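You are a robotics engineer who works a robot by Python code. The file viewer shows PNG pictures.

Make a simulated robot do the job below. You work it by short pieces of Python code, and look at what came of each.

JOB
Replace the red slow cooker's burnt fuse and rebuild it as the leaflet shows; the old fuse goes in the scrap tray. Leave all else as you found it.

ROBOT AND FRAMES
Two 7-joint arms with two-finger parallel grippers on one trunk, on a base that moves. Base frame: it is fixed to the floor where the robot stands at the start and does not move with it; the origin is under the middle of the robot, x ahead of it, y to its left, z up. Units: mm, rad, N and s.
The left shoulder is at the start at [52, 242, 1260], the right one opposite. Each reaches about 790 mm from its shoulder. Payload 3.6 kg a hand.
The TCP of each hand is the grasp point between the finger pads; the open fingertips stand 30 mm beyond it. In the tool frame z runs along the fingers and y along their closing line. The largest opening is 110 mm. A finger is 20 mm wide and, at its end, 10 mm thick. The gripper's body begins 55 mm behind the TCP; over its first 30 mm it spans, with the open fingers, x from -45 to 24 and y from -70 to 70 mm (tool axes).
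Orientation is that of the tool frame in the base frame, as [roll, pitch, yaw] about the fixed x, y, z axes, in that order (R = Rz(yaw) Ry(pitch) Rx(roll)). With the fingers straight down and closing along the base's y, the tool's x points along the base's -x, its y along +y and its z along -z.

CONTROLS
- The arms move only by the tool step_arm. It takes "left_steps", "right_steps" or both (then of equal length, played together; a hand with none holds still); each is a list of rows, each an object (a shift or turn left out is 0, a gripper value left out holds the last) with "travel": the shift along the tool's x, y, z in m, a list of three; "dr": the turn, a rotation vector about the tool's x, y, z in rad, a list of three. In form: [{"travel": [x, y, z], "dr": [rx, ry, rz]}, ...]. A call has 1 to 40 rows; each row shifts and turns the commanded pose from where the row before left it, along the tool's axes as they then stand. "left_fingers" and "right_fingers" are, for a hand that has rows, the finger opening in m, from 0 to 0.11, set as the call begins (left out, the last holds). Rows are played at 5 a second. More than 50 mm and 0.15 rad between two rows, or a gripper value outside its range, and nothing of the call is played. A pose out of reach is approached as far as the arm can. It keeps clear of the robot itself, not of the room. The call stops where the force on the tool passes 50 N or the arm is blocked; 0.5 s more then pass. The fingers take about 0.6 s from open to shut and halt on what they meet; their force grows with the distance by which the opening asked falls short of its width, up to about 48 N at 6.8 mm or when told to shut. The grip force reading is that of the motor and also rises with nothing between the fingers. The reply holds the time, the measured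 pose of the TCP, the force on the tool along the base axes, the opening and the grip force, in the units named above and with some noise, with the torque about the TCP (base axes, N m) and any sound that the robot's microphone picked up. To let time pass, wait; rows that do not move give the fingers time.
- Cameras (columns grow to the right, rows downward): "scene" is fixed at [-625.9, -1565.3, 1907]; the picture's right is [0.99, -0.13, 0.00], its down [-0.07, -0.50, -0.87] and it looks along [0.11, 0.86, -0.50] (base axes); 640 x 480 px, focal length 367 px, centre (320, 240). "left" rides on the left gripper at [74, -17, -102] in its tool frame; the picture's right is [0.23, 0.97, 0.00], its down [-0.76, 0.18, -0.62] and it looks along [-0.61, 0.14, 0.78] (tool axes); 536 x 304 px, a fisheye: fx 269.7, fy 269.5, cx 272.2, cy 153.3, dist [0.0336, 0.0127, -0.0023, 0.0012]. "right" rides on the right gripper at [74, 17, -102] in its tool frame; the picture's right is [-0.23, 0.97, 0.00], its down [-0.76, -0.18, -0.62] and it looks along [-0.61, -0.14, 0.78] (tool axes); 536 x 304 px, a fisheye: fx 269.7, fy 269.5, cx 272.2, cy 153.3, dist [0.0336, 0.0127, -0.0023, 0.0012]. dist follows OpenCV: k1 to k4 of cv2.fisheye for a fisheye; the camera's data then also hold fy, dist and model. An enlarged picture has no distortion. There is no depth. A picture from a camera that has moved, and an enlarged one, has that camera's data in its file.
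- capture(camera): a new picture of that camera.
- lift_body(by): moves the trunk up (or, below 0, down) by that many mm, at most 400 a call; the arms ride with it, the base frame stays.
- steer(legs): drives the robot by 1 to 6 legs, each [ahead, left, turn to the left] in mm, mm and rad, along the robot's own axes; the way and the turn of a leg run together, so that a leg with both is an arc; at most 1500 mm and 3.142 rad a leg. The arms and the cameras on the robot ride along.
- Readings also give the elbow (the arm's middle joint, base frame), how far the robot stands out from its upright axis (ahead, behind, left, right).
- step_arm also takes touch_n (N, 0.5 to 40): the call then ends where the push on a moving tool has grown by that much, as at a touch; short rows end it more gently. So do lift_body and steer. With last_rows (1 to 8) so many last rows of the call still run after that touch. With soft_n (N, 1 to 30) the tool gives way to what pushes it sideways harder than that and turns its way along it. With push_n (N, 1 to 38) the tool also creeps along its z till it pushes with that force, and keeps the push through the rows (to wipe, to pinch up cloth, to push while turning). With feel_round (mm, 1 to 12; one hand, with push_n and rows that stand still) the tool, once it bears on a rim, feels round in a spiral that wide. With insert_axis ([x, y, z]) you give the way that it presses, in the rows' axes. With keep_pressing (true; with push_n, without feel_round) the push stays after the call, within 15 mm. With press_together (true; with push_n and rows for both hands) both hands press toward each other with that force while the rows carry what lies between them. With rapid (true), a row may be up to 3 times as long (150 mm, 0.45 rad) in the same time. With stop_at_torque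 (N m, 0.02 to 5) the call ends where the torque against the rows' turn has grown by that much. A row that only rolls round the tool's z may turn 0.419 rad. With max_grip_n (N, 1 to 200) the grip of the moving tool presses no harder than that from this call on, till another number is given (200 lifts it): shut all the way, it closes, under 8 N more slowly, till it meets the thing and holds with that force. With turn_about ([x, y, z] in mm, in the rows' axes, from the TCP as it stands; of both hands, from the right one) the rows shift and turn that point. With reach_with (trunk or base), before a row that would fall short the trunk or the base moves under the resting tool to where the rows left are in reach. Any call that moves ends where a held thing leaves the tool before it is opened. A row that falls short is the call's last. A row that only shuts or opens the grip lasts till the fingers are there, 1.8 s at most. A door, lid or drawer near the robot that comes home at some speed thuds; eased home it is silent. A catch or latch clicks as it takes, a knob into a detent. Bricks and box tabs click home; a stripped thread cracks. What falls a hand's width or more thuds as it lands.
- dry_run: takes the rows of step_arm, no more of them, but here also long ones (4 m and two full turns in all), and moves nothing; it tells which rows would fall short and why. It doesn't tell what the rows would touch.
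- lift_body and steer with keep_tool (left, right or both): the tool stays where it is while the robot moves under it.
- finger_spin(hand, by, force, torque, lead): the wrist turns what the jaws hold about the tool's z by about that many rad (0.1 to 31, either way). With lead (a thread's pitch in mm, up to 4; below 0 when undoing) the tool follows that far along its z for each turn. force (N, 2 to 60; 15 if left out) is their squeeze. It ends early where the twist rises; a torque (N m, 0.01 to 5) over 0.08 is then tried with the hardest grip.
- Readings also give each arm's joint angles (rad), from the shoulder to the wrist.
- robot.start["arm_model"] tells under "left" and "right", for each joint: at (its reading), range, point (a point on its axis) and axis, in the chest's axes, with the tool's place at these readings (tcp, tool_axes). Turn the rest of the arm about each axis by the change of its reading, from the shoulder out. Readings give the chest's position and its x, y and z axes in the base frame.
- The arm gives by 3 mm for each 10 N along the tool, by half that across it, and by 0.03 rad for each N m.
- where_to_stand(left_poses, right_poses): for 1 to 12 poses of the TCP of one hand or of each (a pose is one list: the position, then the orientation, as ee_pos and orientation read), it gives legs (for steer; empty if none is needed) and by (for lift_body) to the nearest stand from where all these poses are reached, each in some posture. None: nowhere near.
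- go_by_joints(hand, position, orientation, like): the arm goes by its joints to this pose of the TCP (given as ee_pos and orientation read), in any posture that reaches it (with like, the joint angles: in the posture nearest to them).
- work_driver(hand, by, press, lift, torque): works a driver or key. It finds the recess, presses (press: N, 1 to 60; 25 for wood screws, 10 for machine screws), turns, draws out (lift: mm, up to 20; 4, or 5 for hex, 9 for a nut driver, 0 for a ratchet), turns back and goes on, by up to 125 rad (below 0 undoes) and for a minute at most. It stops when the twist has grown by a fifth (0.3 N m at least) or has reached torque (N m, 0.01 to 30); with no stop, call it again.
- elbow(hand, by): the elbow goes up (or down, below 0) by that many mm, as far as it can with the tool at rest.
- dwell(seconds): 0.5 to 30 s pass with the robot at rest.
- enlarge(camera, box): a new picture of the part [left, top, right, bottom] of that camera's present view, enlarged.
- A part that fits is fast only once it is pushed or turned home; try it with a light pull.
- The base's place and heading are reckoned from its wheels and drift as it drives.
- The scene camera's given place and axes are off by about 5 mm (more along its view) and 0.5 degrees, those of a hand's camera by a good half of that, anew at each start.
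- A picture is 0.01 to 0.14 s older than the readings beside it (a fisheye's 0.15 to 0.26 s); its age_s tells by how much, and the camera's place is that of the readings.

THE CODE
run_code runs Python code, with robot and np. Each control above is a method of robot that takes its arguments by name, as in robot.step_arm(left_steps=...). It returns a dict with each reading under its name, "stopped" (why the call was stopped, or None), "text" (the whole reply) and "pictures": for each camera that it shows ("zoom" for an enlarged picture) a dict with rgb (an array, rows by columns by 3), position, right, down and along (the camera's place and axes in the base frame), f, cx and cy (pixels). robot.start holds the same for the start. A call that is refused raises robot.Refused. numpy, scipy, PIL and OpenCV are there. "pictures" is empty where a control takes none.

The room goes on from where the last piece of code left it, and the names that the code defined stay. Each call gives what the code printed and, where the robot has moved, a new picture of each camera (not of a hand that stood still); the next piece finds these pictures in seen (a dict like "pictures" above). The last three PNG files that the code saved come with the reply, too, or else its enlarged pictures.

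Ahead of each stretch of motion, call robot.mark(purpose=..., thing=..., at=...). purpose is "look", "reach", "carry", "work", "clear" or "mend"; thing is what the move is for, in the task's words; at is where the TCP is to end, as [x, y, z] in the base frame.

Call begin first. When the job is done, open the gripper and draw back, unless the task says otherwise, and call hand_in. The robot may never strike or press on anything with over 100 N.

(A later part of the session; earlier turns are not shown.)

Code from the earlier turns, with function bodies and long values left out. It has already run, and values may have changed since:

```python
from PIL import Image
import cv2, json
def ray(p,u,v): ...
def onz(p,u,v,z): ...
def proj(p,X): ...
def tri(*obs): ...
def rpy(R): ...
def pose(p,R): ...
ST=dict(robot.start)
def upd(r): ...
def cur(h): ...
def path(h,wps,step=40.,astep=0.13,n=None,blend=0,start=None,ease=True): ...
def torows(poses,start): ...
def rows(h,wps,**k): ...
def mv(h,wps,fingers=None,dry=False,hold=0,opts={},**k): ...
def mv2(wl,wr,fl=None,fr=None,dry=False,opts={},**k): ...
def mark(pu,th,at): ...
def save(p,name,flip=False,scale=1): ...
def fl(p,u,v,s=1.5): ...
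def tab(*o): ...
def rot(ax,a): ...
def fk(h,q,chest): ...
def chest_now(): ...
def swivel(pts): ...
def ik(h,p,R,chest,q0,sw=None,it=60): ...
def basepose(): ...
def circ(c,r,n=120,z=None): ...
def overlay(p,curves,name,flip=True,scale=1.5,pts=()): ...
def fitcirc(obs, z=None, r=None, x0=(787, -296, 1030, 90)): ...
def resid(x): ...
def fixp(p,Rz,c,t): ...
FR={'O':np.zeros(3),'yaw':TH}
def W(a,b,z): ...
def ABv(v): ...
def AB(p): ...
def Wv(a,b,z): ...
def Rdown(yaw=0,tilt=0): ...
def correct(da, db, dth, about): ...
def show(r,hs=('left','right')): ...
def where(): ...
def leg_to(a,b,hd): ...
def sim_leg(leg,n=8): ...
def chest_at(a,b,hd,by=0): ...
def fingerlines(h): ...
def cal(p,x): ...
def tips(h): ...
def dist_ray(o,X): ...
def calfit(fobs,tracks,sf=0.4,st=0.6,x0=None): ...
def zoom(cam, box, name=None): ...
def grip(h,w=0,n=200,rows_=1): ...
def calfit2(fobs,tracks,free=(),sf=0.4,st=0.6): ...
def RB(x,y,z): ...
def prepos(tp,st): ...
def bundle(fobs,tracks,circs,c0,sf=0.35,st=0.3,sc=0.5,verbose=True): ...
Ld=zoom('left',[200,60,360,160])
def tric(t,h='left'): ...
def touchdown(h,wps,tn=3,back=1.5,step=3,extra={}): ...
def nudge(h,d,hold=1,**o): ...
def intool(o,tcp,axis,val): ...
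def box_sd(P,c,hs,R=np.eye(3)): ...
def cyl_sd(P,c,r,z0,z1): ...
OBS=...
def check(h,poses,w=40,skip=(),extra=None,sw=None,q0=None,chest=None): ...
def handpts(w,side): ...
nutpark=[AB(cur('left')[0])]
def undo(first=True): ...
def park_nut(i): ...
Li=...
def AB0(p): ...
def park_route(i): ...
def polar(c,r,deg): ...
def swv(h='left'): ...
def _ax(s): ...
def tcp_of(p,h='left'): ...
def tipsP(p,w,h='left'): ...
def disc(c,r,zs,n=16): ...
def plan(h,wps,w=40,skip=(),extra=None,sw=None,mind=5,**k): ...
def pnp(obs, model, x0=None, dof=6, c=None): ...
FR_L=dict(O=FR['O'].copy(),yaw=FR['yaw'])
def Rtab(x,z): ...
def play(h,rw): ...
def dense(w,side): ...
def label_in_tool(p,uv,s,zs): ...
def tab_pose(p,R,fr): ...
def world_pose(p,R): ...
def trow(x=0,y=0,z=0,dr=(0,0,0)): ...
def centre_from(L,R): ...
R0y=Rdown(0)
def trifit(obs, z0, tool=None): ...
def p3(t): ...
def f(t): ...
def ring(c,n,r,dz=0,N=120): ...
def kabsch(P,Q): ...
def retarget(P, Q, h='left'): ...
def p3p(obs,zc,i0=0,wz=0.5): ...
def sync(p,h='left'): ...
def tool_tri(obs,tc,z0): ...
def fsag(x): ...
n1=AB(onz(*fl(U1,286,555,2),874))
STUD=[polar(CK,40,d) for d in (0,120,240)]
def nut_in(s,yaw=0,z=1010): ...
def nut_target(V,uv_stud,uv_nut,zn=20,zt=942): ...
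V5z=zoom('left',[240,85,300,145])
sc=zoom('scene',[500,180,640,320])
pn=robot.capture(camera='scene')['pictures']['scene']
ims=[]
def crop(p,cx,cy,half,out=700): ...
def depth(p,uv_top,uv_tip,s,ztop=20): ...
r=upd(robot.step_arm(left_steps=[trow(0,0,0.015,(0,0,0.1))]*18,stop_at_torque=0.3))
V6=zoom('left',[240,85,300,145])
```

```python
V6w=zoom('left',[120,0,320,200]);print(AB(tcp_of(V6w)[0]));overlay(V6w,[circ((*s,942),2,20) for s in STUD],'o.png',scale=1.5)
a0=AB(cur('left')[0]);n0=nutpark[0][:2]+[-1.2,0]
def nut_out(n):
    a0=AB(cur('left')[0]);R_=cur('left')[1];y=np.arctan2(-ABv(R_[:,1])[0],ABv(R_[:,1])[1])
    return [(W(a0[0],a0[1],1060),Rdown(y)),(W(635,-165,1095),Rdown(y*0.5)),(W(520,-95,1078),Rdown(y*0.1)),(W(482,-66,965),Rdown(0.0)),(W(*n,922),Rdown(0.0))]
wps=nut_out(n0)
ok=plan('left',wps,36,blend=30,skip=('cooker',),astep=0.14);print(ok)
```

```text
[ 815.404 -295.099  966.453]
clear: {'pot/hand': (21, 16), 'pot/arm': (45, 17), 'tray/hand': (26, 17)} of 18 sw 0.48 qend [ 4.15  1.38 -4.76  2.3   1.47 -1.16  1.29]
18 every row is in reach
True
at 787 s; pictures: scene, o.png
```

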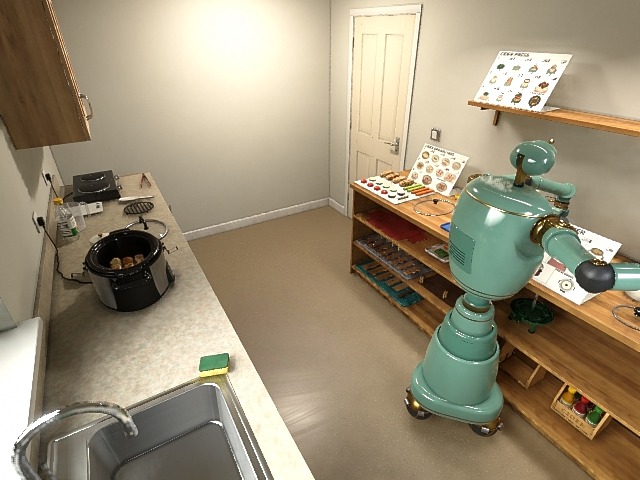

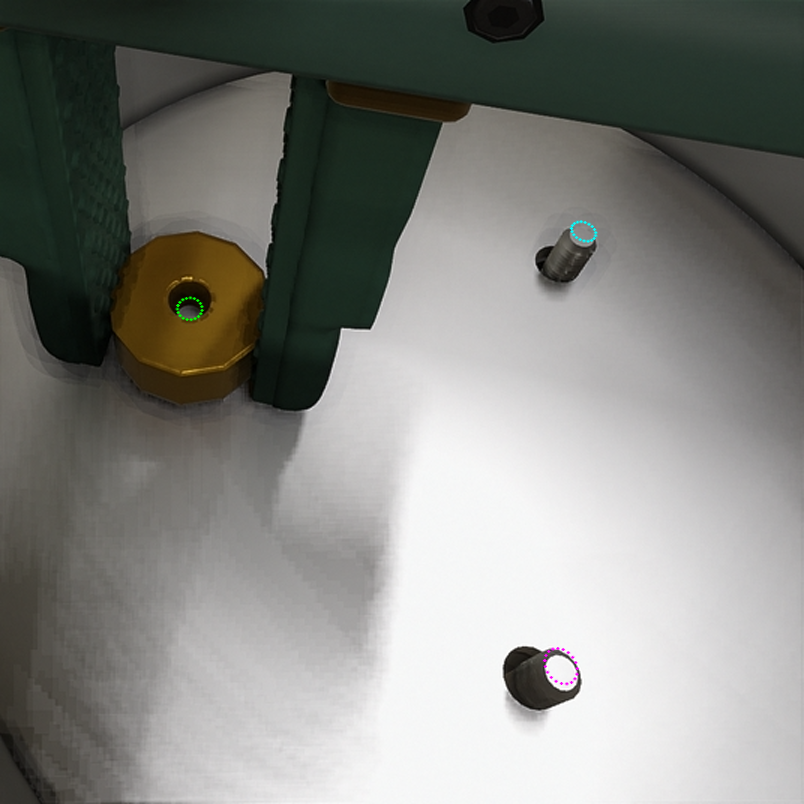

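```python
mark('clear','thumb nut',W(a0[0],a0[1],1060))
grip('left',33)
mark('reach','thumb nut',W(*n0,894))
r=mv('left',wps,blend=30,astep=0.14,hold=2)
U3=zoom('left',[170,0,400,200]);print(AB(tcp_of(U3)[0]))
overlay(U3,[circ((*n0,875),12.5,40),circ((*n1[:2],875),12.5,40)],'o.png',scale=2)
```

```text
t 787.4 stopped: None
  left abz [ 816.1 -293.6  967.8] zax [-0.008  0.015 -1.   ] yax [ 0.996  0.086 -0.007] F [0.4 0.1 0.4] M [-0.01 -0.01 -0.02] w 33.3 gf 0.0 elb [ 556. -197. 1233.] q [ 1.6   0.33 -2.06  0.53  2.43 -1.53 -0.58]
  | left joints allow a turn about the tool's z of: [2.443, -3.665]
  | stops so far: 1
t 792.1 stopped: None
  left abz [470.6 -56.9 921.8] zax [-0.005  0.002 -1.   ] yax [0.001 1.    0.002] F [-0.6 -0.6  1. ] M [-0.02  0.02  0.  ] w 33.3 gf 0.1 elb [ 295.  132. 1245.] q [ 1.66  1.79 -2.18  2.3   1.51 -1.34  1.29]
  | left joints allow a turn about the tool's z of: [4.189, -1.571]
  | stops so far: 1
[469.834 -57.225 921.353]
at 792 s; pictures: scene, left, o.png
```

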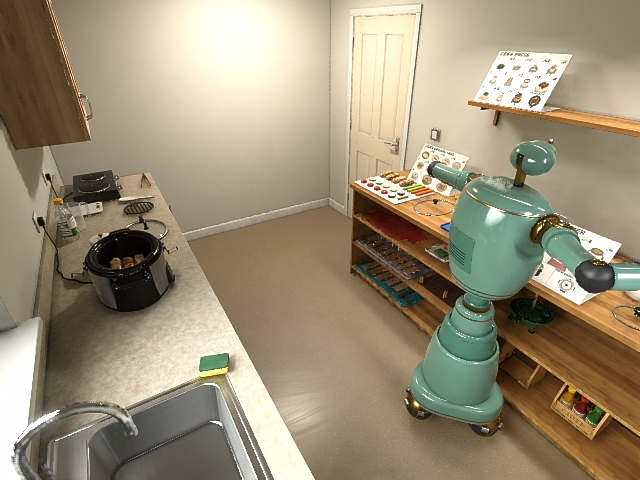

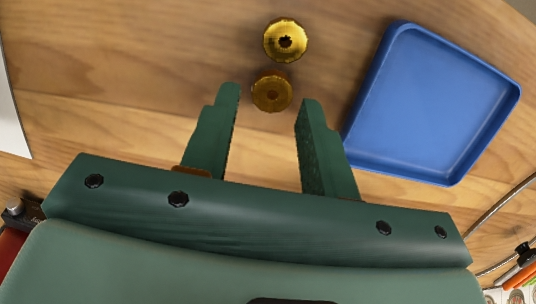

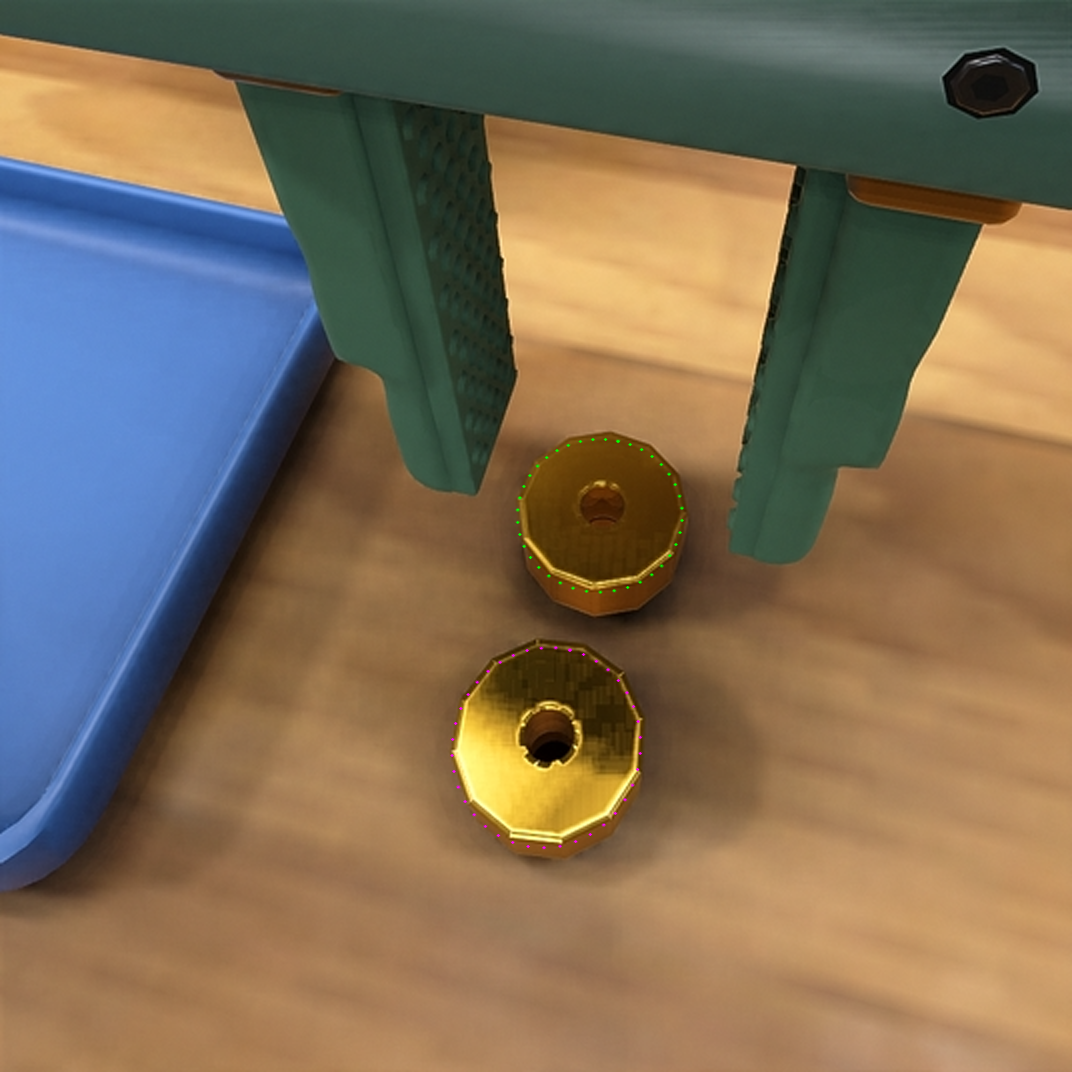

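```python
n0=AB(onz(*fl(U3,602,504,2),875));n1=AB(onz(*fl(U3,549,735,2),875));print(n0,n1)
pm=(cur('left')[0]+tcp_of(U3)[0])/2;ST['left_ee_pos']=list(pm)
r=mv('left',[(W(n0[0]+0.5,n0[1],895),R0y)],step=12,fingers=36,hold=1)
r=grip('left',0,25,rows_=2)
assert 21<ST['left_grip_width']<26
wps=nut_in(STUD[2])
ok=plan('left',wps,24,blend=35,skip=('cooker',));print(ok)
if ok:
    mark('carry','thumb nut',W(*STUD[2],969))
    r=mv('left',wps,blend=35,hold=2);print(swv())
    V1=zoom('left',[180,0,380,200]);print(AB(tcp_of(V1)[0]))
    overlay(V1,[circ((*s,942),2,20) for s in STUD],'o.png',scale=2)
def swtable(s,yaw=-1.2):
    q=np.array(ST['left_joint angles'])
    for sw in(0.5,0,-0.4,-0.7,-1.0,-1.3):
        q,e,pts=ik('left',W(*s,967),Rdown(yaw),chest_now(),q,sw,it=80);Rt=rot([0,0,1],-FR['yaw']);A=(np.vstack([np.linspace(pts[1],pts[3],12),np.linspace(pts[3],pts[5],12)])-FR['O'])@Rt.T
        print(sw,AB(pts[3]).round(),q.round(2),{k:round(OBS[k](A).min()-52) for k in('leaflet','pot')})
swtable(STUD[2]);swtable(STUD[1])
```

```text
[469.916 -54.809 875.   ] [435.785 -55.661 875.   ]
t 793.3 stopped: None
  left abz [469.7 -55.5 894.4] zax [ 0.002 -0.003 -1.   ] yax [-0.001  1.    -0.003] F [-0.3 -0.1  1.1] M [ 0.02 -0.02  0.  ] w 36.0 gf 0.1 elb [ 311.  128. 1248.] q [ 1.57  1.73 -2.21  2.24  1.4  -1.18  1.29]
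  | left joints allow a turn about the tool's z of: [4.189, -1.571]
  | stops so far: 1
t 794.5 stopped: None
  left abz [470.  -55.7 894.5] zax [ 0.002 -0.003 -1.   ] yax [-0.001  1.    -0.003] F [-0.6  0.2  0.6] M [-0.02 -0.    0.03] w 23.1 gf 23.6 elb [ 315.  125. 1247.] q [ 1.57  1.73 -2.21  2.24  1.4  -1.18  1.29]
  | left joints allow a turn about the tool's z of: [4.189, -1.571]
  | stops so far: 1
clear: {'leaflet/hand': (55, 10), 'pot/hand': (13, 1), 'pot/arm': (39, 0), 'tray/hand': (30, 0), 'stack/hand': (20, 15)} of 16 sw 0.43 qend [-1.36  2.63  1.08  1.13  2.29 -1.47  1.27]
16 every row is in reach
True
t 798.2 stopped: None
  left abz [ 755.7 -326.2 1010.5] zax [ 0.003  0.002 -1.   ] yax [-0.     1.     0.002] F [ 0.3  0.3 -0.7] M [-0.   -0.01  0.  ] w 23.1 gf 23.1 elb [ 554. -122. 1228.] q [ 1.54  0.58 -1.56  1.15  2.05 -1.78  1.44]
  | left joints allow a turn about the tool's z of: [4.538, -1.92]
  | stops so far: 1
-0.0057686783726740845
[ 755.561 -328.168 1010.258]
0.5 [ 557. -151. 1269.] [ 1.74  0.48 -2.14  1.1   2.28 -1.35  0.01] {'leaflet': 80, 'pot': 190}
0 [ 549. -133. 1207.] [ 1.46  0.55 -1.56  1.1   1.98 -1.69  0.18] {'leaflet': 62, 'pot': 158}
-0.4 [ 537. -140. 1157.] [ 1.24  0.5  -1.1   1.1   1.78 -1.97  0.26] {'leaflet': 42, 'pot': 126}
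-0.7 [ 525. -158. 1124.] [ 1.1   0.42 -0.78  1.1   1.63 -2.18  0.28] {'leaflet': 25, 'pot': 114}
-1.0 [ 512. -184. 1099.] [ 1.    0.3  -0.49  1.1   1.47 -2.36  0.28] {'leaflet': 7, 'pot': 121}
-1.3 [ 499. -218. 1083.] [ 0.95  0.15 -0.22  1.1   1.27 -2.5   0.22] {'leaflet': -15, 'pot': 141}
0.5 [ 547.  -98. 1275.] [ 1.77  0.65 -2.17  1.21  2.24 -1.32 -0.06] {'leaflet': 107, 'pot': 153}
0 [ 536.  -78. 1207.] [ 1.43  0.73 -1.53  1.21  1.97 -1.69  0.11] {'leaflet': 96, 'pot': 135}
-0.4 [ 523.  -88. 1151.] [ 1.16  0.66 -1.02  1.21  1.79 -2.    0.19] {'leaflet': 82, 'pot': 106}
-0.7 [ 512. -109. 1115.] [ 1.01  0.56 -0.68  1.21  1.67 -2.23  0.23] {'leaflet': 67, 'pot': 89}
-1.0 [ 501. -141. 1087.] [ 0.92  0.42 -0.38  1.21  1.54 -2.44  0.24] {'leaflet': 50, 'pot': 89}
-1.3 [ 492. -179. 1069.] [ 0.88  0.26 -0.12  1.21  1.36 -2.6   0.2 ] {'leaflet': 28, 'pot': 104}
at 798 s; pictures: scene, left, o.png
```

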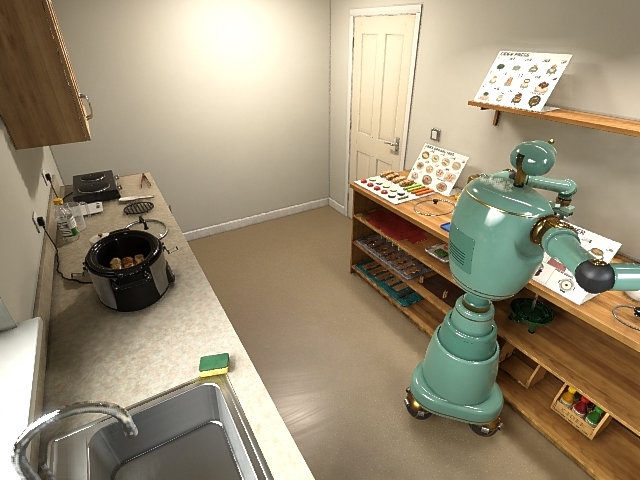

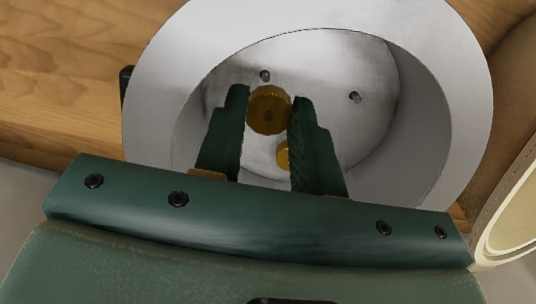

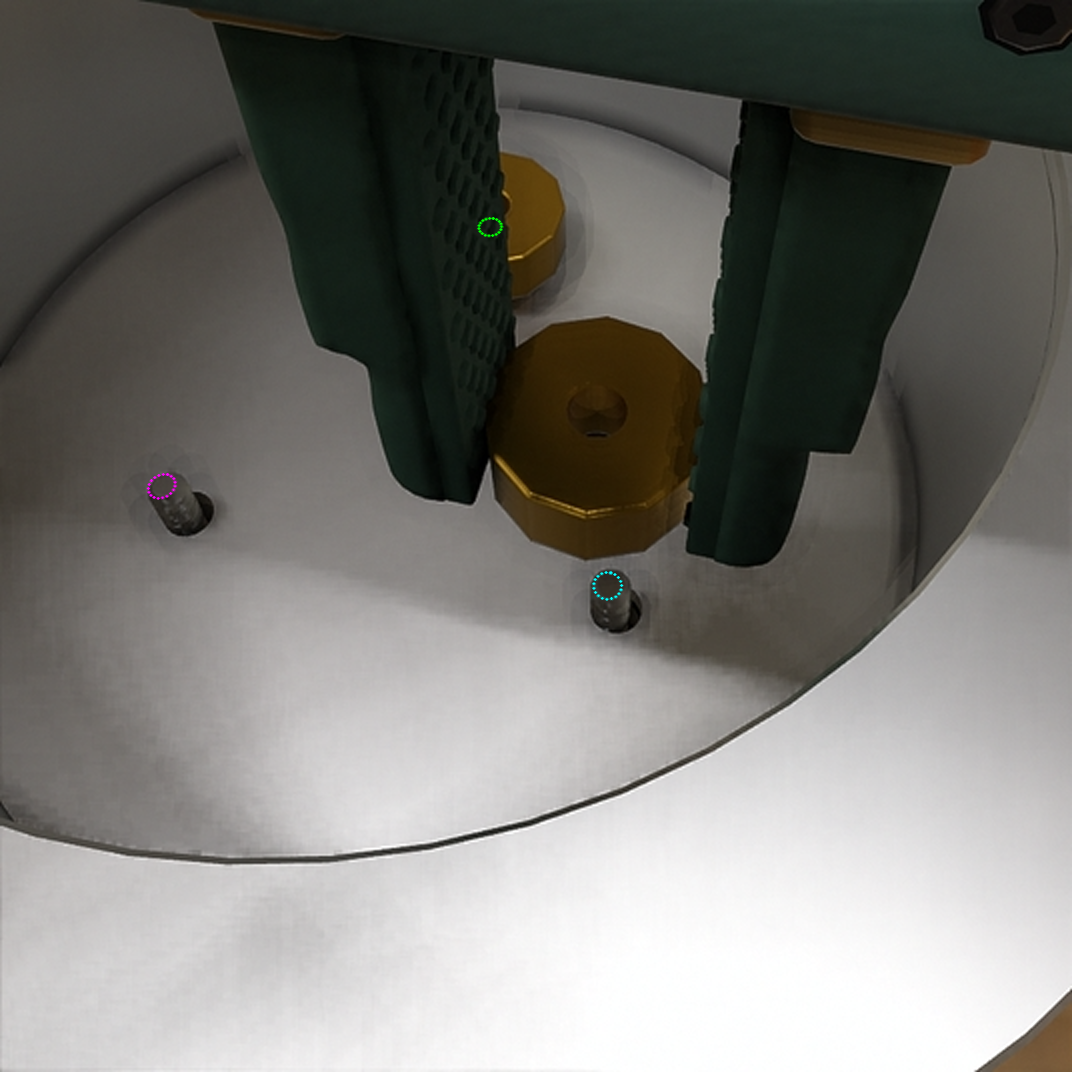

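```python
s,n,tc=nut_target(V1,(609,585),(597,409),zn=18)
sync(V1)
off=R0y@np.array([n[0]*0.7,n[1],0]);g=AB(s-off);print(g)
r=touchdown('left',[(W(g[0],g[1],995),R0y),(W(g[0],g[1],964),R0y)],tn=3,back=0,step=4)
V2=zoom('left',[180,0,380,200]);print(AB(tcp_of(V2)[0]));save(V2,'z.png',True,1.5)
```

```text
stud [ 755.6 -329.9  942. ] nut in tool [ 1.3 -0.1 18. ] tcp [ 755.6 -328.2 1010.3]
[ 756.446 -329.832  942.   ]
t 800.9 stopped: stopped in row 11 (left hand): the force on the tool changed by as much as was asked; the commanded pose now lies on the row's line, as far along as the tool got
  left abz [ 755.4 -328.7  976.8] zax [ 0.003  0.002 -1.   ] yax [-0.     1.     0.002] F [0.2 0.3 0.1] M [-0.02 -0.    0.04] w 23.1 gf 23.0 elb [ 551. -132. 1214.] q [ 1.48  0.56 -1.56  1.11  1.99 -1.71  1.4 ]
  | left joints allow a turn about the tool's z of: [4.363, -1.745]
  | stops so far: 1
  | stopped in row 11 (left hand): the force on the tool changed by as much as was asked; the commanded pose now lies on the row's line, as far along as the tool got
[ 754.104 -329.013  978.24 ]
at 801 s; pictures: scene, left, z.png
```

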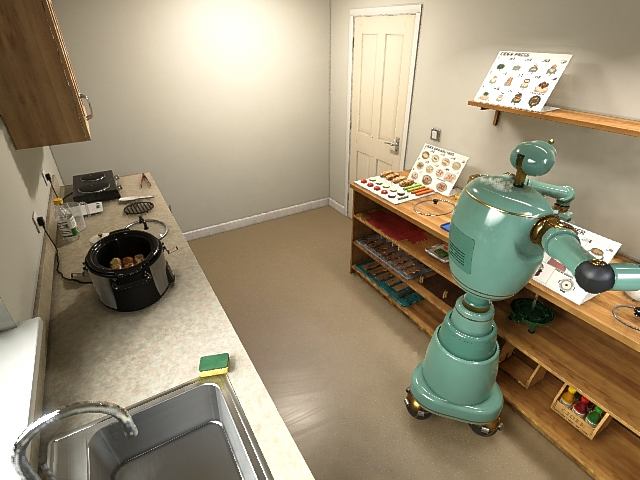

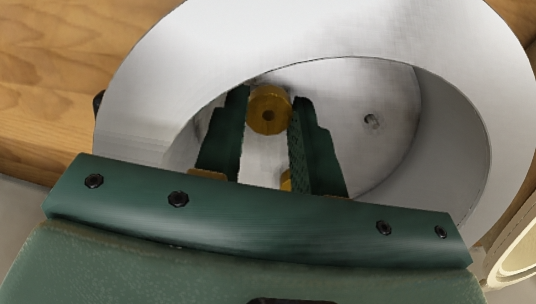

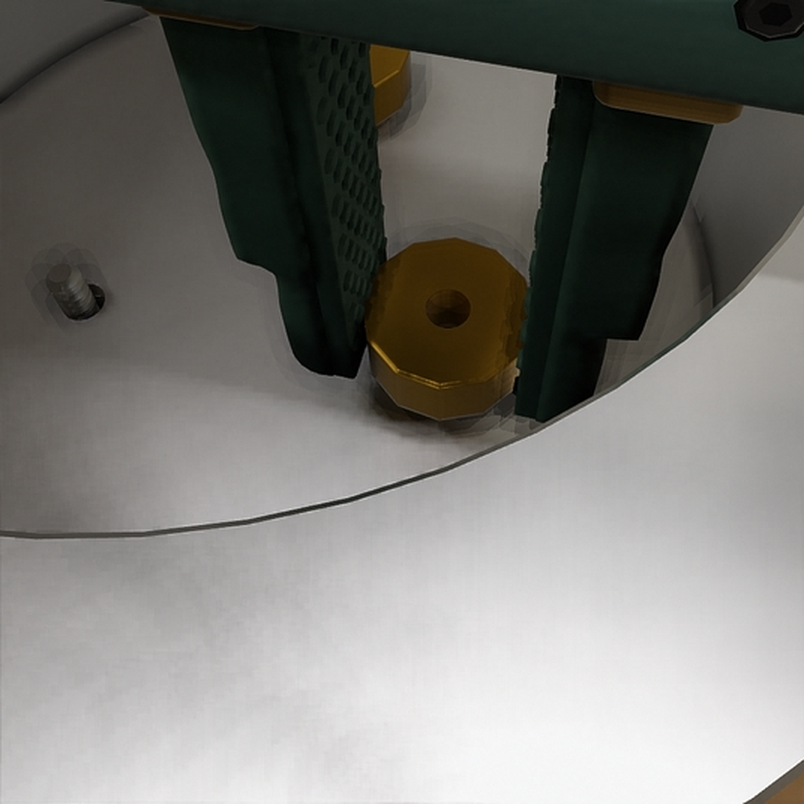

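```python
tc=tcp_of(V2);sl=AB(onz(*fl(V2,60,277,1.5),942));nn=AB(tc[0]+tc[1]@intool(fl(V2,447,308,1.5),tc,2,18));print(sl,nn)
d=sl+np.array([0,-69.3,0])-nn;print(d)
```

```text
[ 753.916 -258.791  942.   ] [ 752.652 -328.964  960.237]
[  1.264   0.873 -18.237]
at 801 s; pictures: none, as the robot has not moved
```

```python
r=upd(robot.step_arm(left_steps=[trow()]*2,push_n=5,feel_round=3));show(r,('left',))
V2=zoom('left',[180,0,380,200]);print(AB(tcp_of(V2)[0]));save(V2,'z.png',True,1.5)
```

```text
t 806.8 stopped: stopped in row 2 (left hand): it sank and bears again, or is held from two sides; the commanded pose is now the measured one
  left abz [ 756.9 -329.9  970.5] zax [-0.009 -0.002 -1.   ] yax [ 0.001  1.    -0.002] F [-4.4  0.9  0.1] M [ 0.04  0.08 -0.02] w 23.1 gf 23.3 elb [ 548. -135. 1207.] q [ 1.46  0.55 -1.55  1.08  1.99 -1.71  1.37]
  | left joints allow a turn about the tool's z of: [4.363, -1.745]
  | the left tool went since the first touch: [0.3, 0.2, 0.0]
  | stops so far: 1
  | stopped in row 2 (left hand): it sank and bears again, or is held from two sides; the commanded pose is now the measured one
[ 756.688 -329.147  970.004]
at 807 s; pictures: scene, left, z.png
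```

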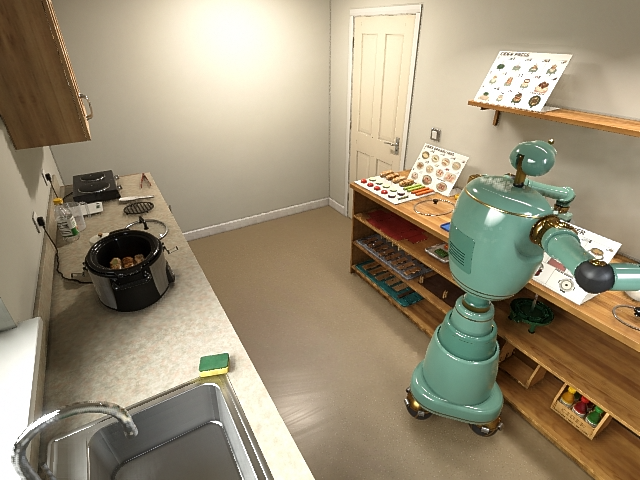

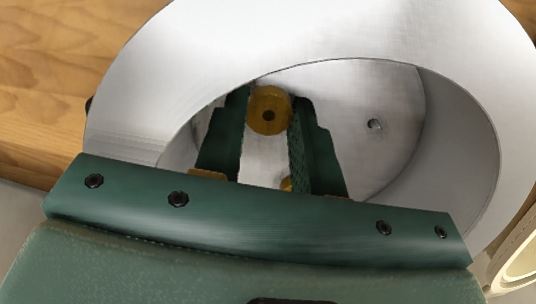

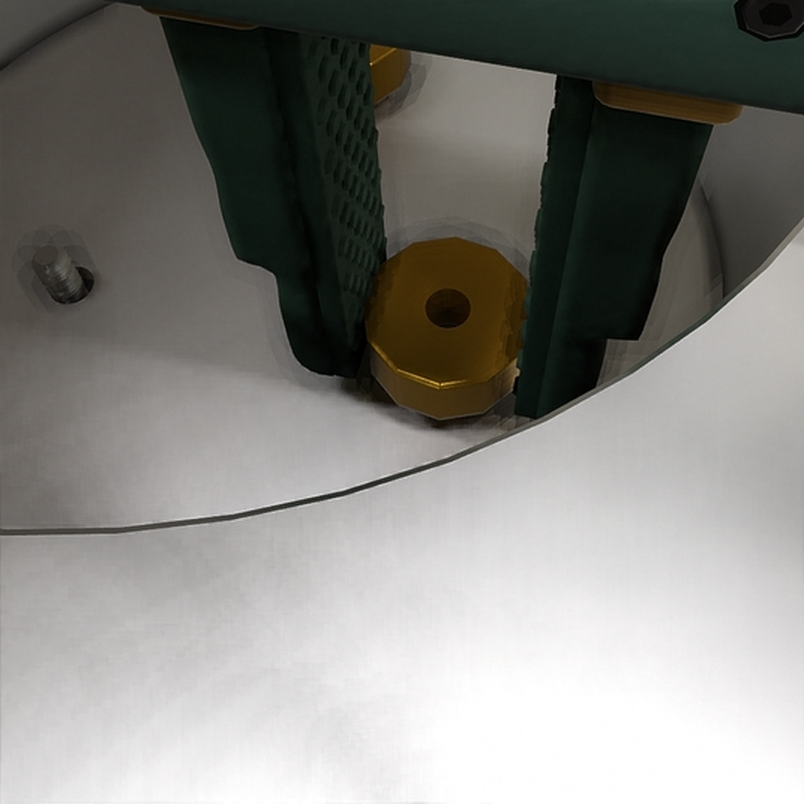

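```python
mark('work','thumb nut',W(755.6,-329.7,966))
r=upd(robot.elbow(hand='left',by=75));show(r,('left',));print(swv())
r=upd(robot.finger_spin(hand='left',by=12.5,force=20,lead=1.0));show(r,('left',));print(swv())
V3=zoom('left',[180,0,380,200]);print(AB(tcp_of(V3)[0]));save(V3,'z.png',True,1.5)
```

```text
t 808.2 stopped: None
  left abz [ 756.9 -329.9  970.6] zax [-0.009 -0.002 -1.   ] yax [-0.001  1.    -0.002] F [-3.5  1.6  1.7] M [ 0.03  0.05 -0.01] w 23.1 gf 23.3 elb [ 557. -158. 1281.] q [ 1.77  0.45 -2.22  1.07  2.35 -1.31  1.17]
  | stops so far: 1
0.5761743621524796
t 845.0 stopped: None
  left abz [ 755.7 -330.2  968.7] zax [-0.021  0.008 -1.   ] yax [ 0.06  -0.998 -0.01 ] F [0.9 0.1 0.5] M [ 0.05 -0.   -0.02] w 36.6 gf 0.0 elb [ 538. -147. 1160.] q [ 1.24  0.48 -1.09  1.06  1.79 -2.   -1.63]
  | stops so far: 1
  | fingers rolled: 12.497
  | strokes: 5
-0.42026893161417467
[ 755.724 -330.221  969.381]
at 845 s; pictures: scene, left, z.png
```

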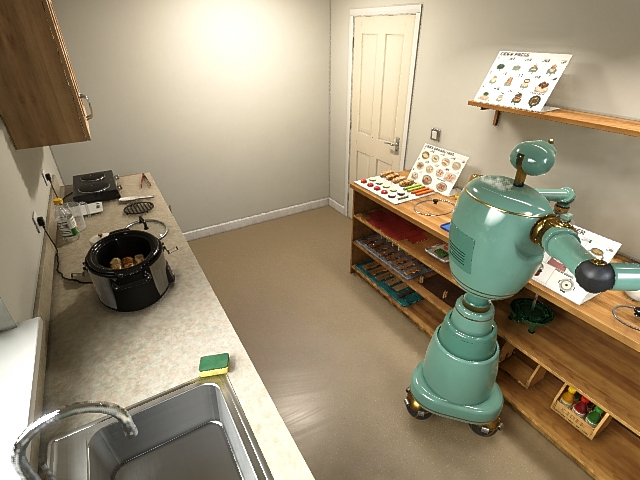

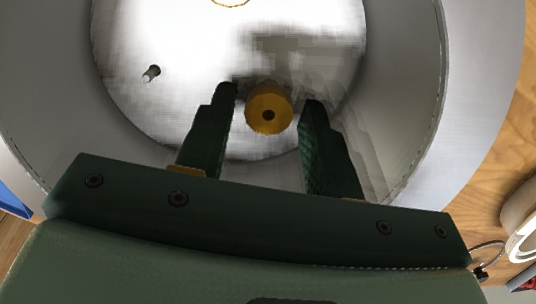

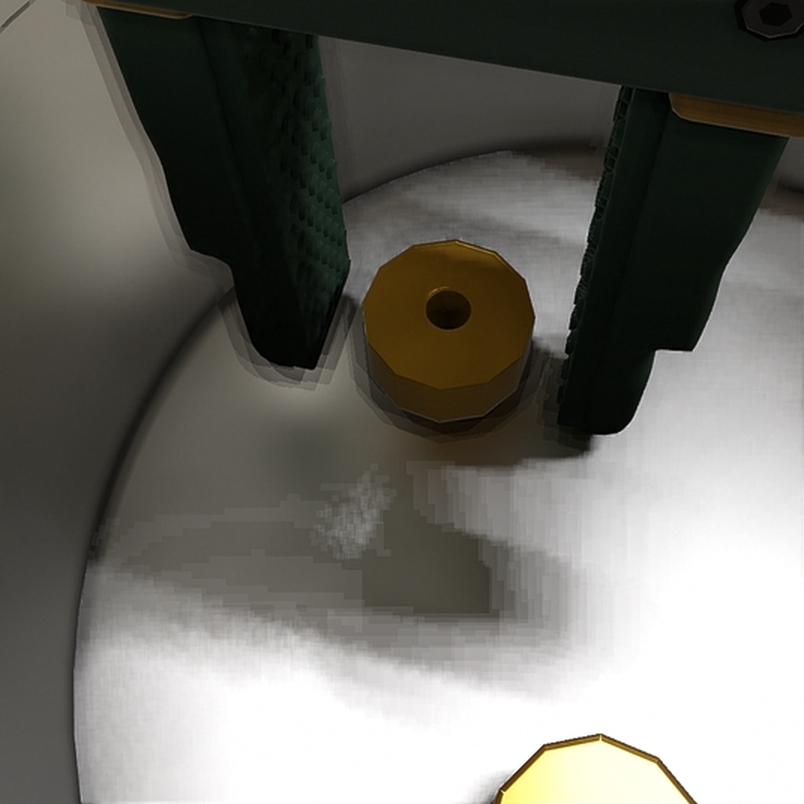

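```python
r=upd(robot.elbow(hand='left',by=125));show(r,('left',));print(swv())
r=upd(robot.finger_spin(hand='left',by=20,force=24,lead=1.0,torque=0.3));show(r,('left',));print(swv())
V5z=zoom('left',[240,85,300,145]);print(AB(tcp_of(V5z)[0]));save(V5z,'z.png',True,1.5)
```

```text
t 846.8 stopped: None
  left abz [ 755.6 -330.2  969. ] zax [-0.018  0.006 -1.   ] yax [ 0.061 -0.998 -0.008] F [-1.1  0.3 -0.2] M [ 0.02 -0.04  0.03] w 36.6 gf 0.1 elb [ 557. -164. 1279.] q [ 1.76  0.44 -2.23  1.06  2.38 -1.32 -1.92]
  | stops so far: 1
0.5951216304230702
t 901.0 stopped: the twist at the wrist rose to the torque asked for
  left abz [ 755.2 -329.9  967. ] zax [-0.014  0.008 -1.   ] yax [ 0.086 -0.996 -0.01 ] F [-0.5  0.1  0.6] M [-0.01  0.04  0.02] w 36.6 gf 0.1 elb [ 541. -145. 1167.] q [ 1.26  0.49 -1.16  1.06  1.8  -1.95 -1.62]
  | stops so far: 1
  | fingers rolled: 12.828
  | strokes: 6
  | stopped: the twist at the wrist rose to the torque asked for
-0.35567388535684985
[ 755.8   -329.275  966.951]
at 901 s; pictures: scene, z.png
```

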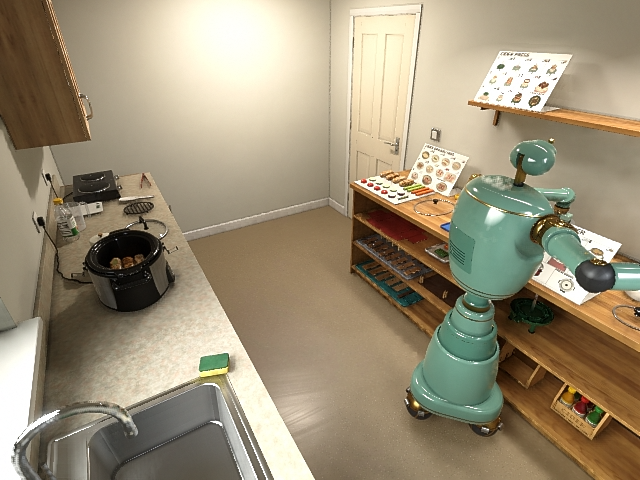

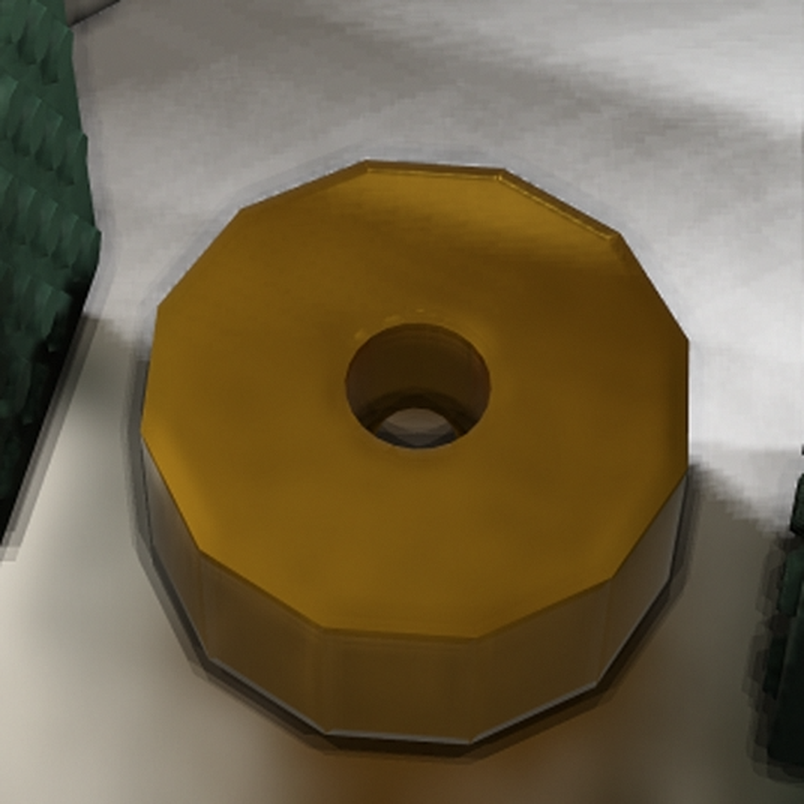

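```python
wps=nut_out(n1[:2])
ok=plan('left',wps,37,blend=30,skip=('cooker',),astep=0.14);print(ok)
if ok:
    a0=AB(cur('left')[0])
    mark('reach','thumb nut',W(*n1[:2],894))
    r=mv('left',wps,blend=30,astep=0.14,hold=2)
    U3=zoom('left',[170,0,400,200]);print(AB(tcp_of(U3)[0]))
    overlay(U3,[circ((*n1[:2],876),12.5,40)],'o.png',scale=2)
```

```text
clear: {'leaflet/arm': (52, 0), 'pot/hand': (22, 25), 'tray/hand': (27, 27), 'stack/hand': (18, 0), 'stack/arm': (59, 0)} of 28 sw -0.36 qend [-0.72  0.75  0.55  2.39  1.61 -2.08  1.26]
28 every row is in reach
True
t 907.1 stopped: None
  left abz [435.7 -56.8 923.3] zax [ 0.003 -0.001 -1.   ] yax [ 0.003  1.    -0.001] F [-0.5  0.1  0. ] M [-0.   -0.01  0.03] w 36.6 gf 0.0 elb [ 283.  129. 1274.] q [ 1.35  1.83 -2.01  2.39  1.38 -1.22  1.33]
  | left joints allow a turn about the tool's z of: [4.363, -1.571]
  | stops so far: 1
[435.797 -58.089 922.092]
at 907 s; pictures: scene, left, o.png
```

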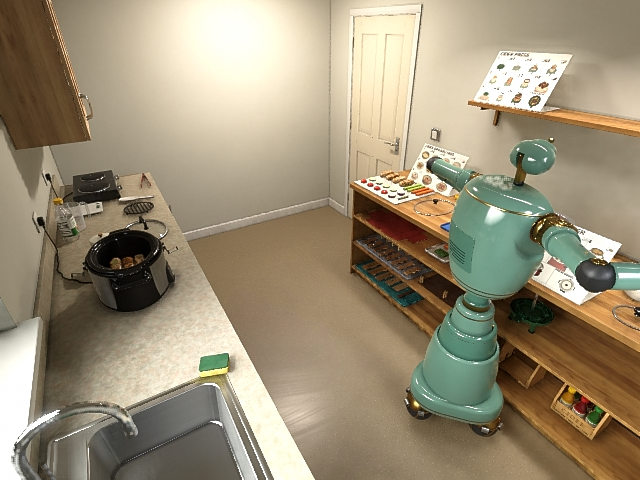

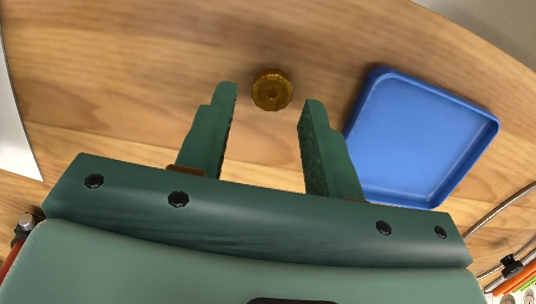

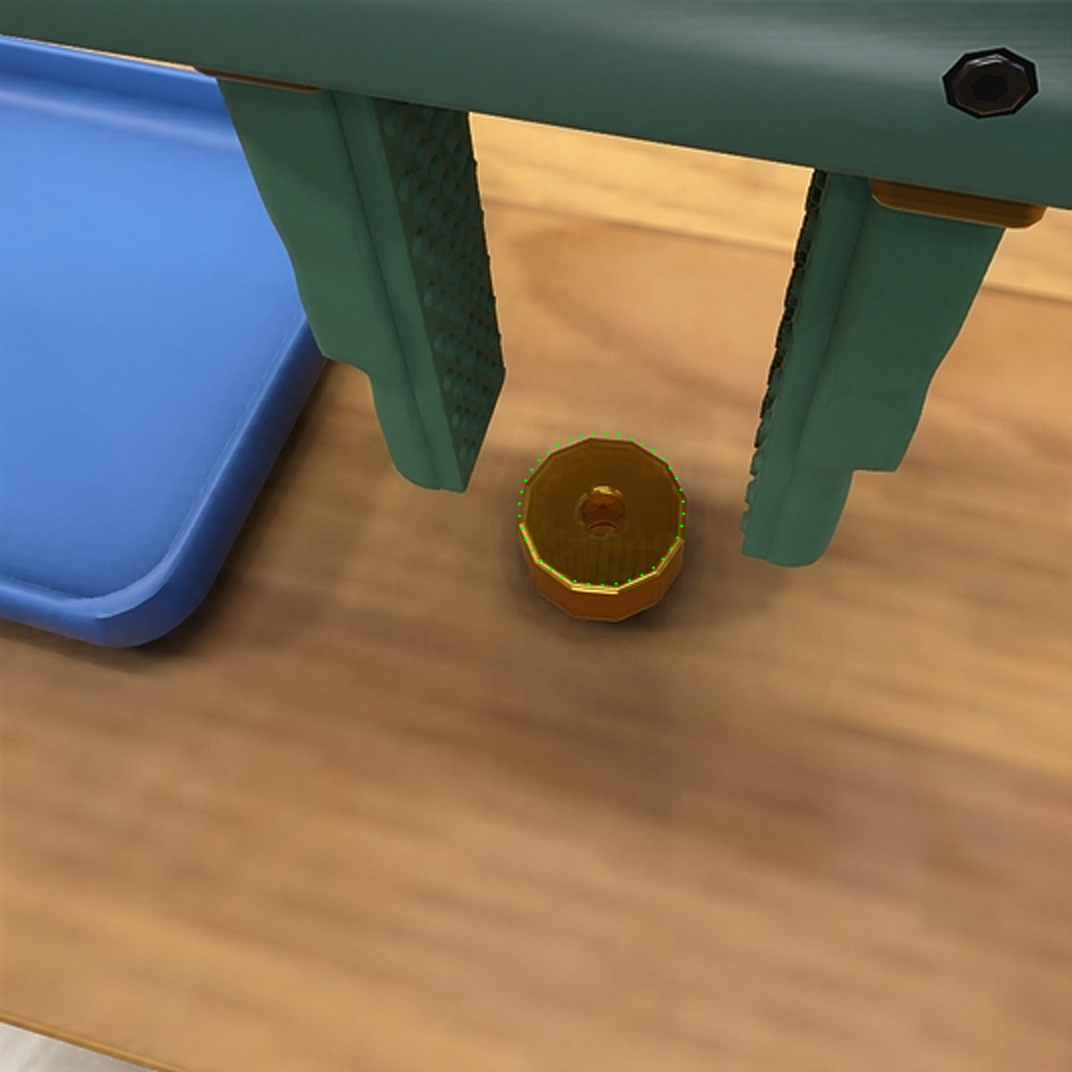

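```python
n1=AB(onz(*fl(U3,602,510,2),876));print(n1)
pm=(cur('left')[0]+tcp_of(U3)[0])/2;ST['left_ee_pos']=list(pm)
r=mv('left',[(W(n1[0],n1[1],895),R0y)],step=12,fingers=36,hold=1)
r=grip('left',0,25,rows_=2)
assert 21<ST['left_grip_width']<26
a0=AB(cur('left')[0])
wps=nut_in(STUD[1]);wps[0]=(W(a0[0]+6,a0[1],922),R0y)
ok=plan('left',wps,24,blend=35,skip=('cooker',));print(ok)
if ok:
    mark('carry','thumb nut',W(*STUD[1],969))
    r=mv('left',wps,blend=35,hold=2);print(swv())
    V1=zoom('left',[150,0,350,200]);print(AB(tcp_of(V1)[0]))
    overlay(V1,[circ((*s,942),2,20) for s in STUD],'o.png',scale=2)
```

```text
[435.129 -55.901 876.   ]
t 908.3 stopped: None
  left abz [435.3 -54.9 894.9] zax [ 0.003  0.002 -1.   ] yax [0.003 1.    0.002] F [-0.  -0.3  0.4] M [-0.01 -0.01 -0.03] w 36.6 gf 0.0 elb [ 297.  131. 1261.] q [ 1.34  1.79 -2.07  2.34  1.29 -1.14  1.34]
  | left joints allow a turn about the tool's z of: [4.363, -1.571]
  | stops so far: 1
t 909.5 stopped: None
  left abz [435.5 -55.2 894.8] zax [ 0.001  0.002 -1.   ] yax [-0.003  1.     0.002] F [-0.1 -0.4  0.1] M [ 0.01 -0.01  0.02] w 23.2 gf 23.3 elb [ 297.  131. 1261.] q [ 1.34  1.78 -2.06  2.34  1.29 -1.14  1.35]
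  | left joints allow a turn about the tool's z of: [4.363, -1.571]
  | stops so far: 1
clear: {'pot/hand': (22, 2), 'tray/hand': (30, 0)} of 15 sw 0.52 qend [-1.26  2.49  0.93  1.24  2.32 -1.38  1.15]
15 every row is in reach
True
t 913.3 stopped: None
  left abz [ 755.3 -259.7 1007.8] zax [-0.003 -0.001 -1.   ] yax [-0.     1.    -0.001] F [ 0.2 -0.6 -0.5] M [-0.02  0.02 -0.02] w 23.2 gf 23.1 elb [ 535.  -72. 1213.] q [ 1.45  0.75 -1.41  1.25  2.01 -1.86  1.4 ]
  | left joints allow a turn about the tool's z of: [4.538, -1.745]
  | stops so far: 1
-0.10196078620198967
[ 755.254 -259.867 1007.462]
at 913 s; pictures: scene, left, o.png
```

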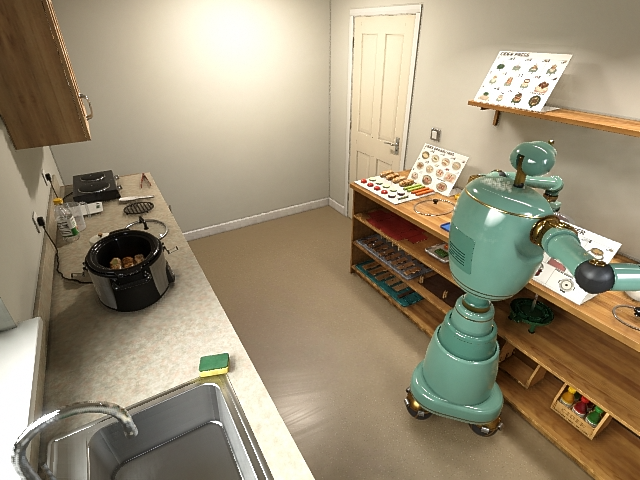

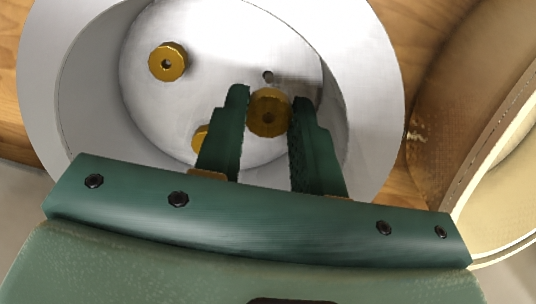

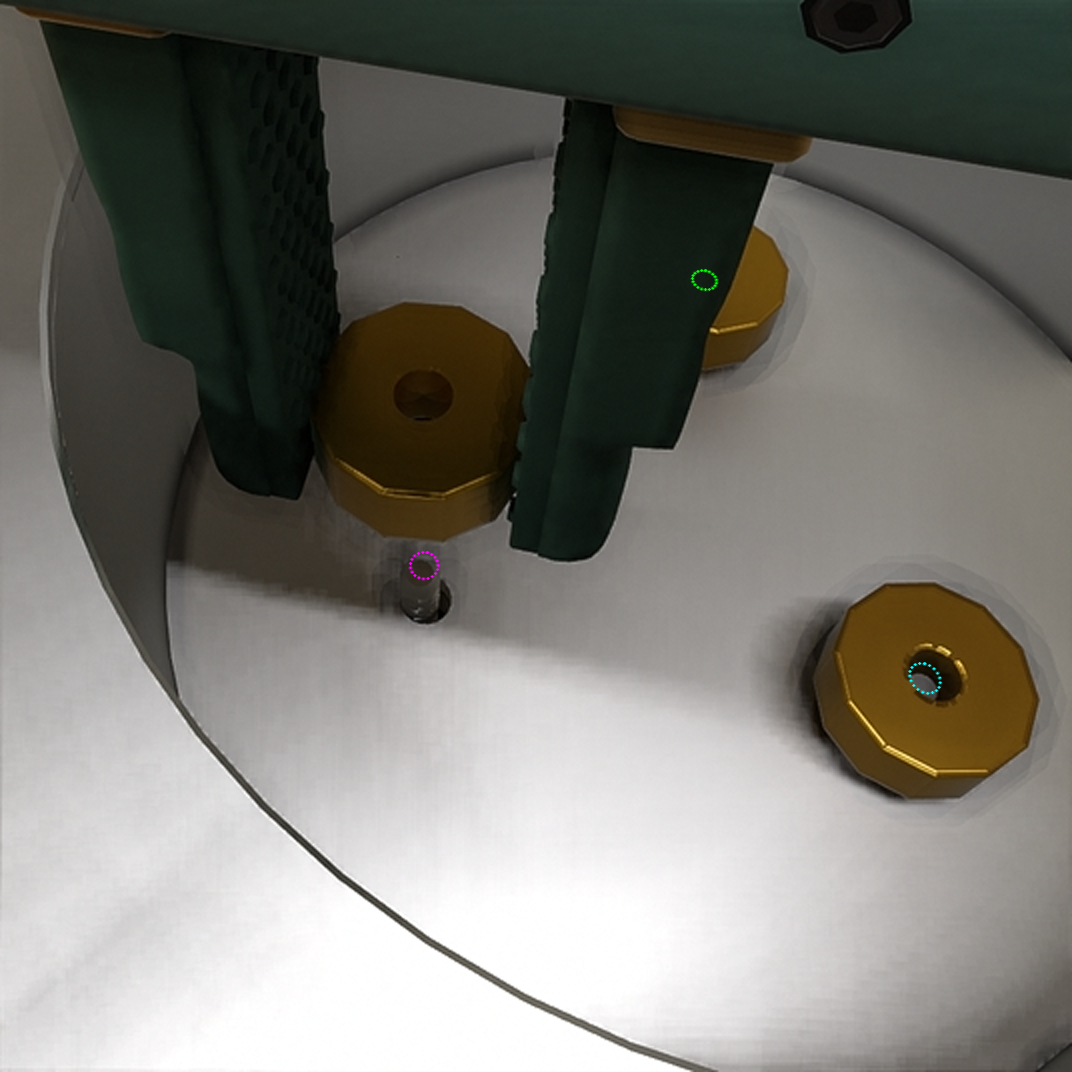

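```python
s,n,tc=nut_target(V1,(422,568),(423,394),zn=18.3)
sync(V1)
off=R0y@np.array([n[0],n[1],0]);g=AB(s-off);print(g)
r=touchdown('left',[(W(g[0],g[1],995),R0y),(W(g[0],g[1],964),R0y)],tn=3,back=0,step=4)
V2=zoom('left',[150,0,350,200]);print(AB(tcp_of(V2)[0]));save(V2,'z.png',True,1.5)
```

```text
stud [ 755.  -260.2  942. ] nut in tool [-0.3  0.1 18.3] tcp [ 755.3 -259.9 1007.5]
[ 754.646 -260.289  942.   ]
t 916.1 stopped: stopped in row 11 (left hand): the force on the tool changed by as much as was asked; the commanded pose now lies on the row's line, as far along as the tool got
  left abz [ 755.9 -259.7  970.2] zax [ 0.001  0.004 -1.   ] yax [0.007 1.    0.004] F [ 1.1 -0.7  0. ] M [-0.08 -0.01 -0.03] w 23.2 gf 23.6 elb [ 534.  -77. 1193.] q [ 1.37  0.73 -1.4   1.22  1.93 -1.78  1.34]
  | left joints allow a turn about the tool's z of: [4.363, -1.745]
  | stops so far: 1
  | stopped in row 11 (left hand): the force on the tool changed by as much as was asked; the commanded pose now lies on the row's line, as far along as the tool got
[ 755.133 -260.677  969.415]
at 916 s; pictures: scene, left, z.png
```

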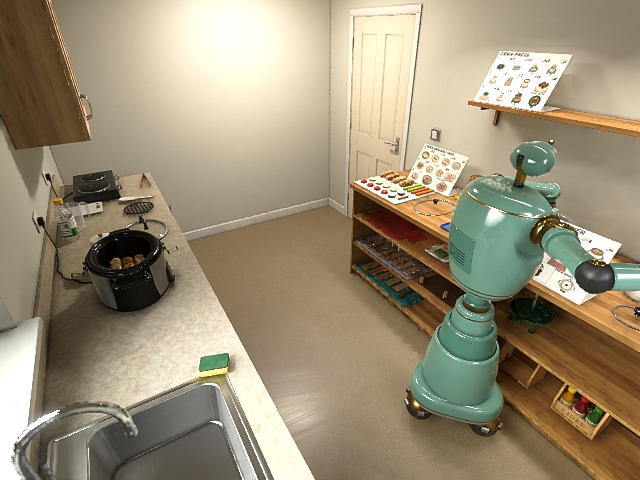

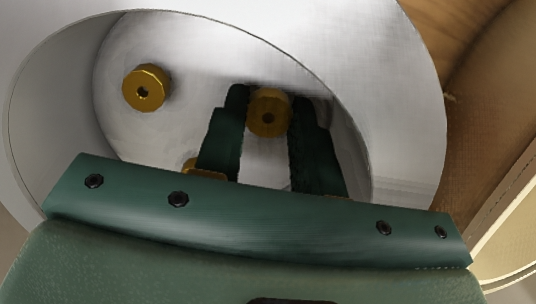

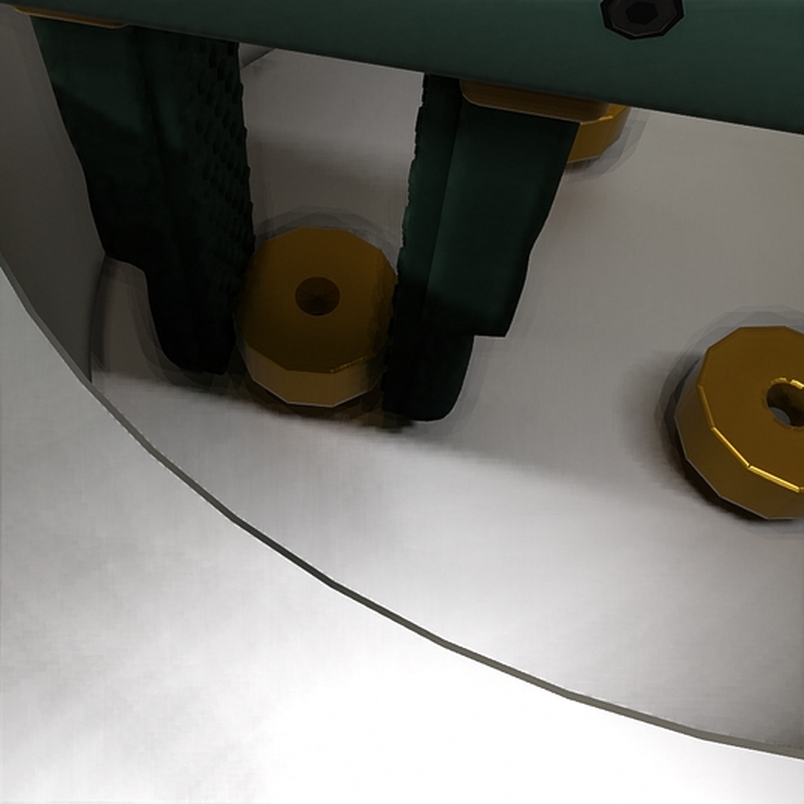

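```python
mark('work','thumb nut',W(755.3,-260.2,966))
r=upd(robot.finger_spin(hand='left',by=30,force=24,lead=1.0,torque=0.3));show(r,('left',));print(swv())
V7=zoom('left',[240,85,300,145]);print(AB(tcp_of(V7)[0]));save(V7,'z.png',True,1.5)
```

```text
t 974.2 stopped: None
  left abz [ 755.7 -259.3  966. ] zax [ 0.009  0.003 -1.   ] yax [-0.776 -0.63  -0.009] F [-0.1 -0.6  0.6] M [0.01 0.02 0.01] w 36.5 gf 0.1 elb [ 518.  -95. 1136.] q [ 1.1   0.63 -0.89  1.22  1.75 -2.09 -2.61]
  | stops so far: 1
  | fingers rolled: 19.722
  | strokes: 7
-0.509905146744737
[ 754.911 -260.719  966.786]
at 974 s; pictures: scene, left, z.png
```

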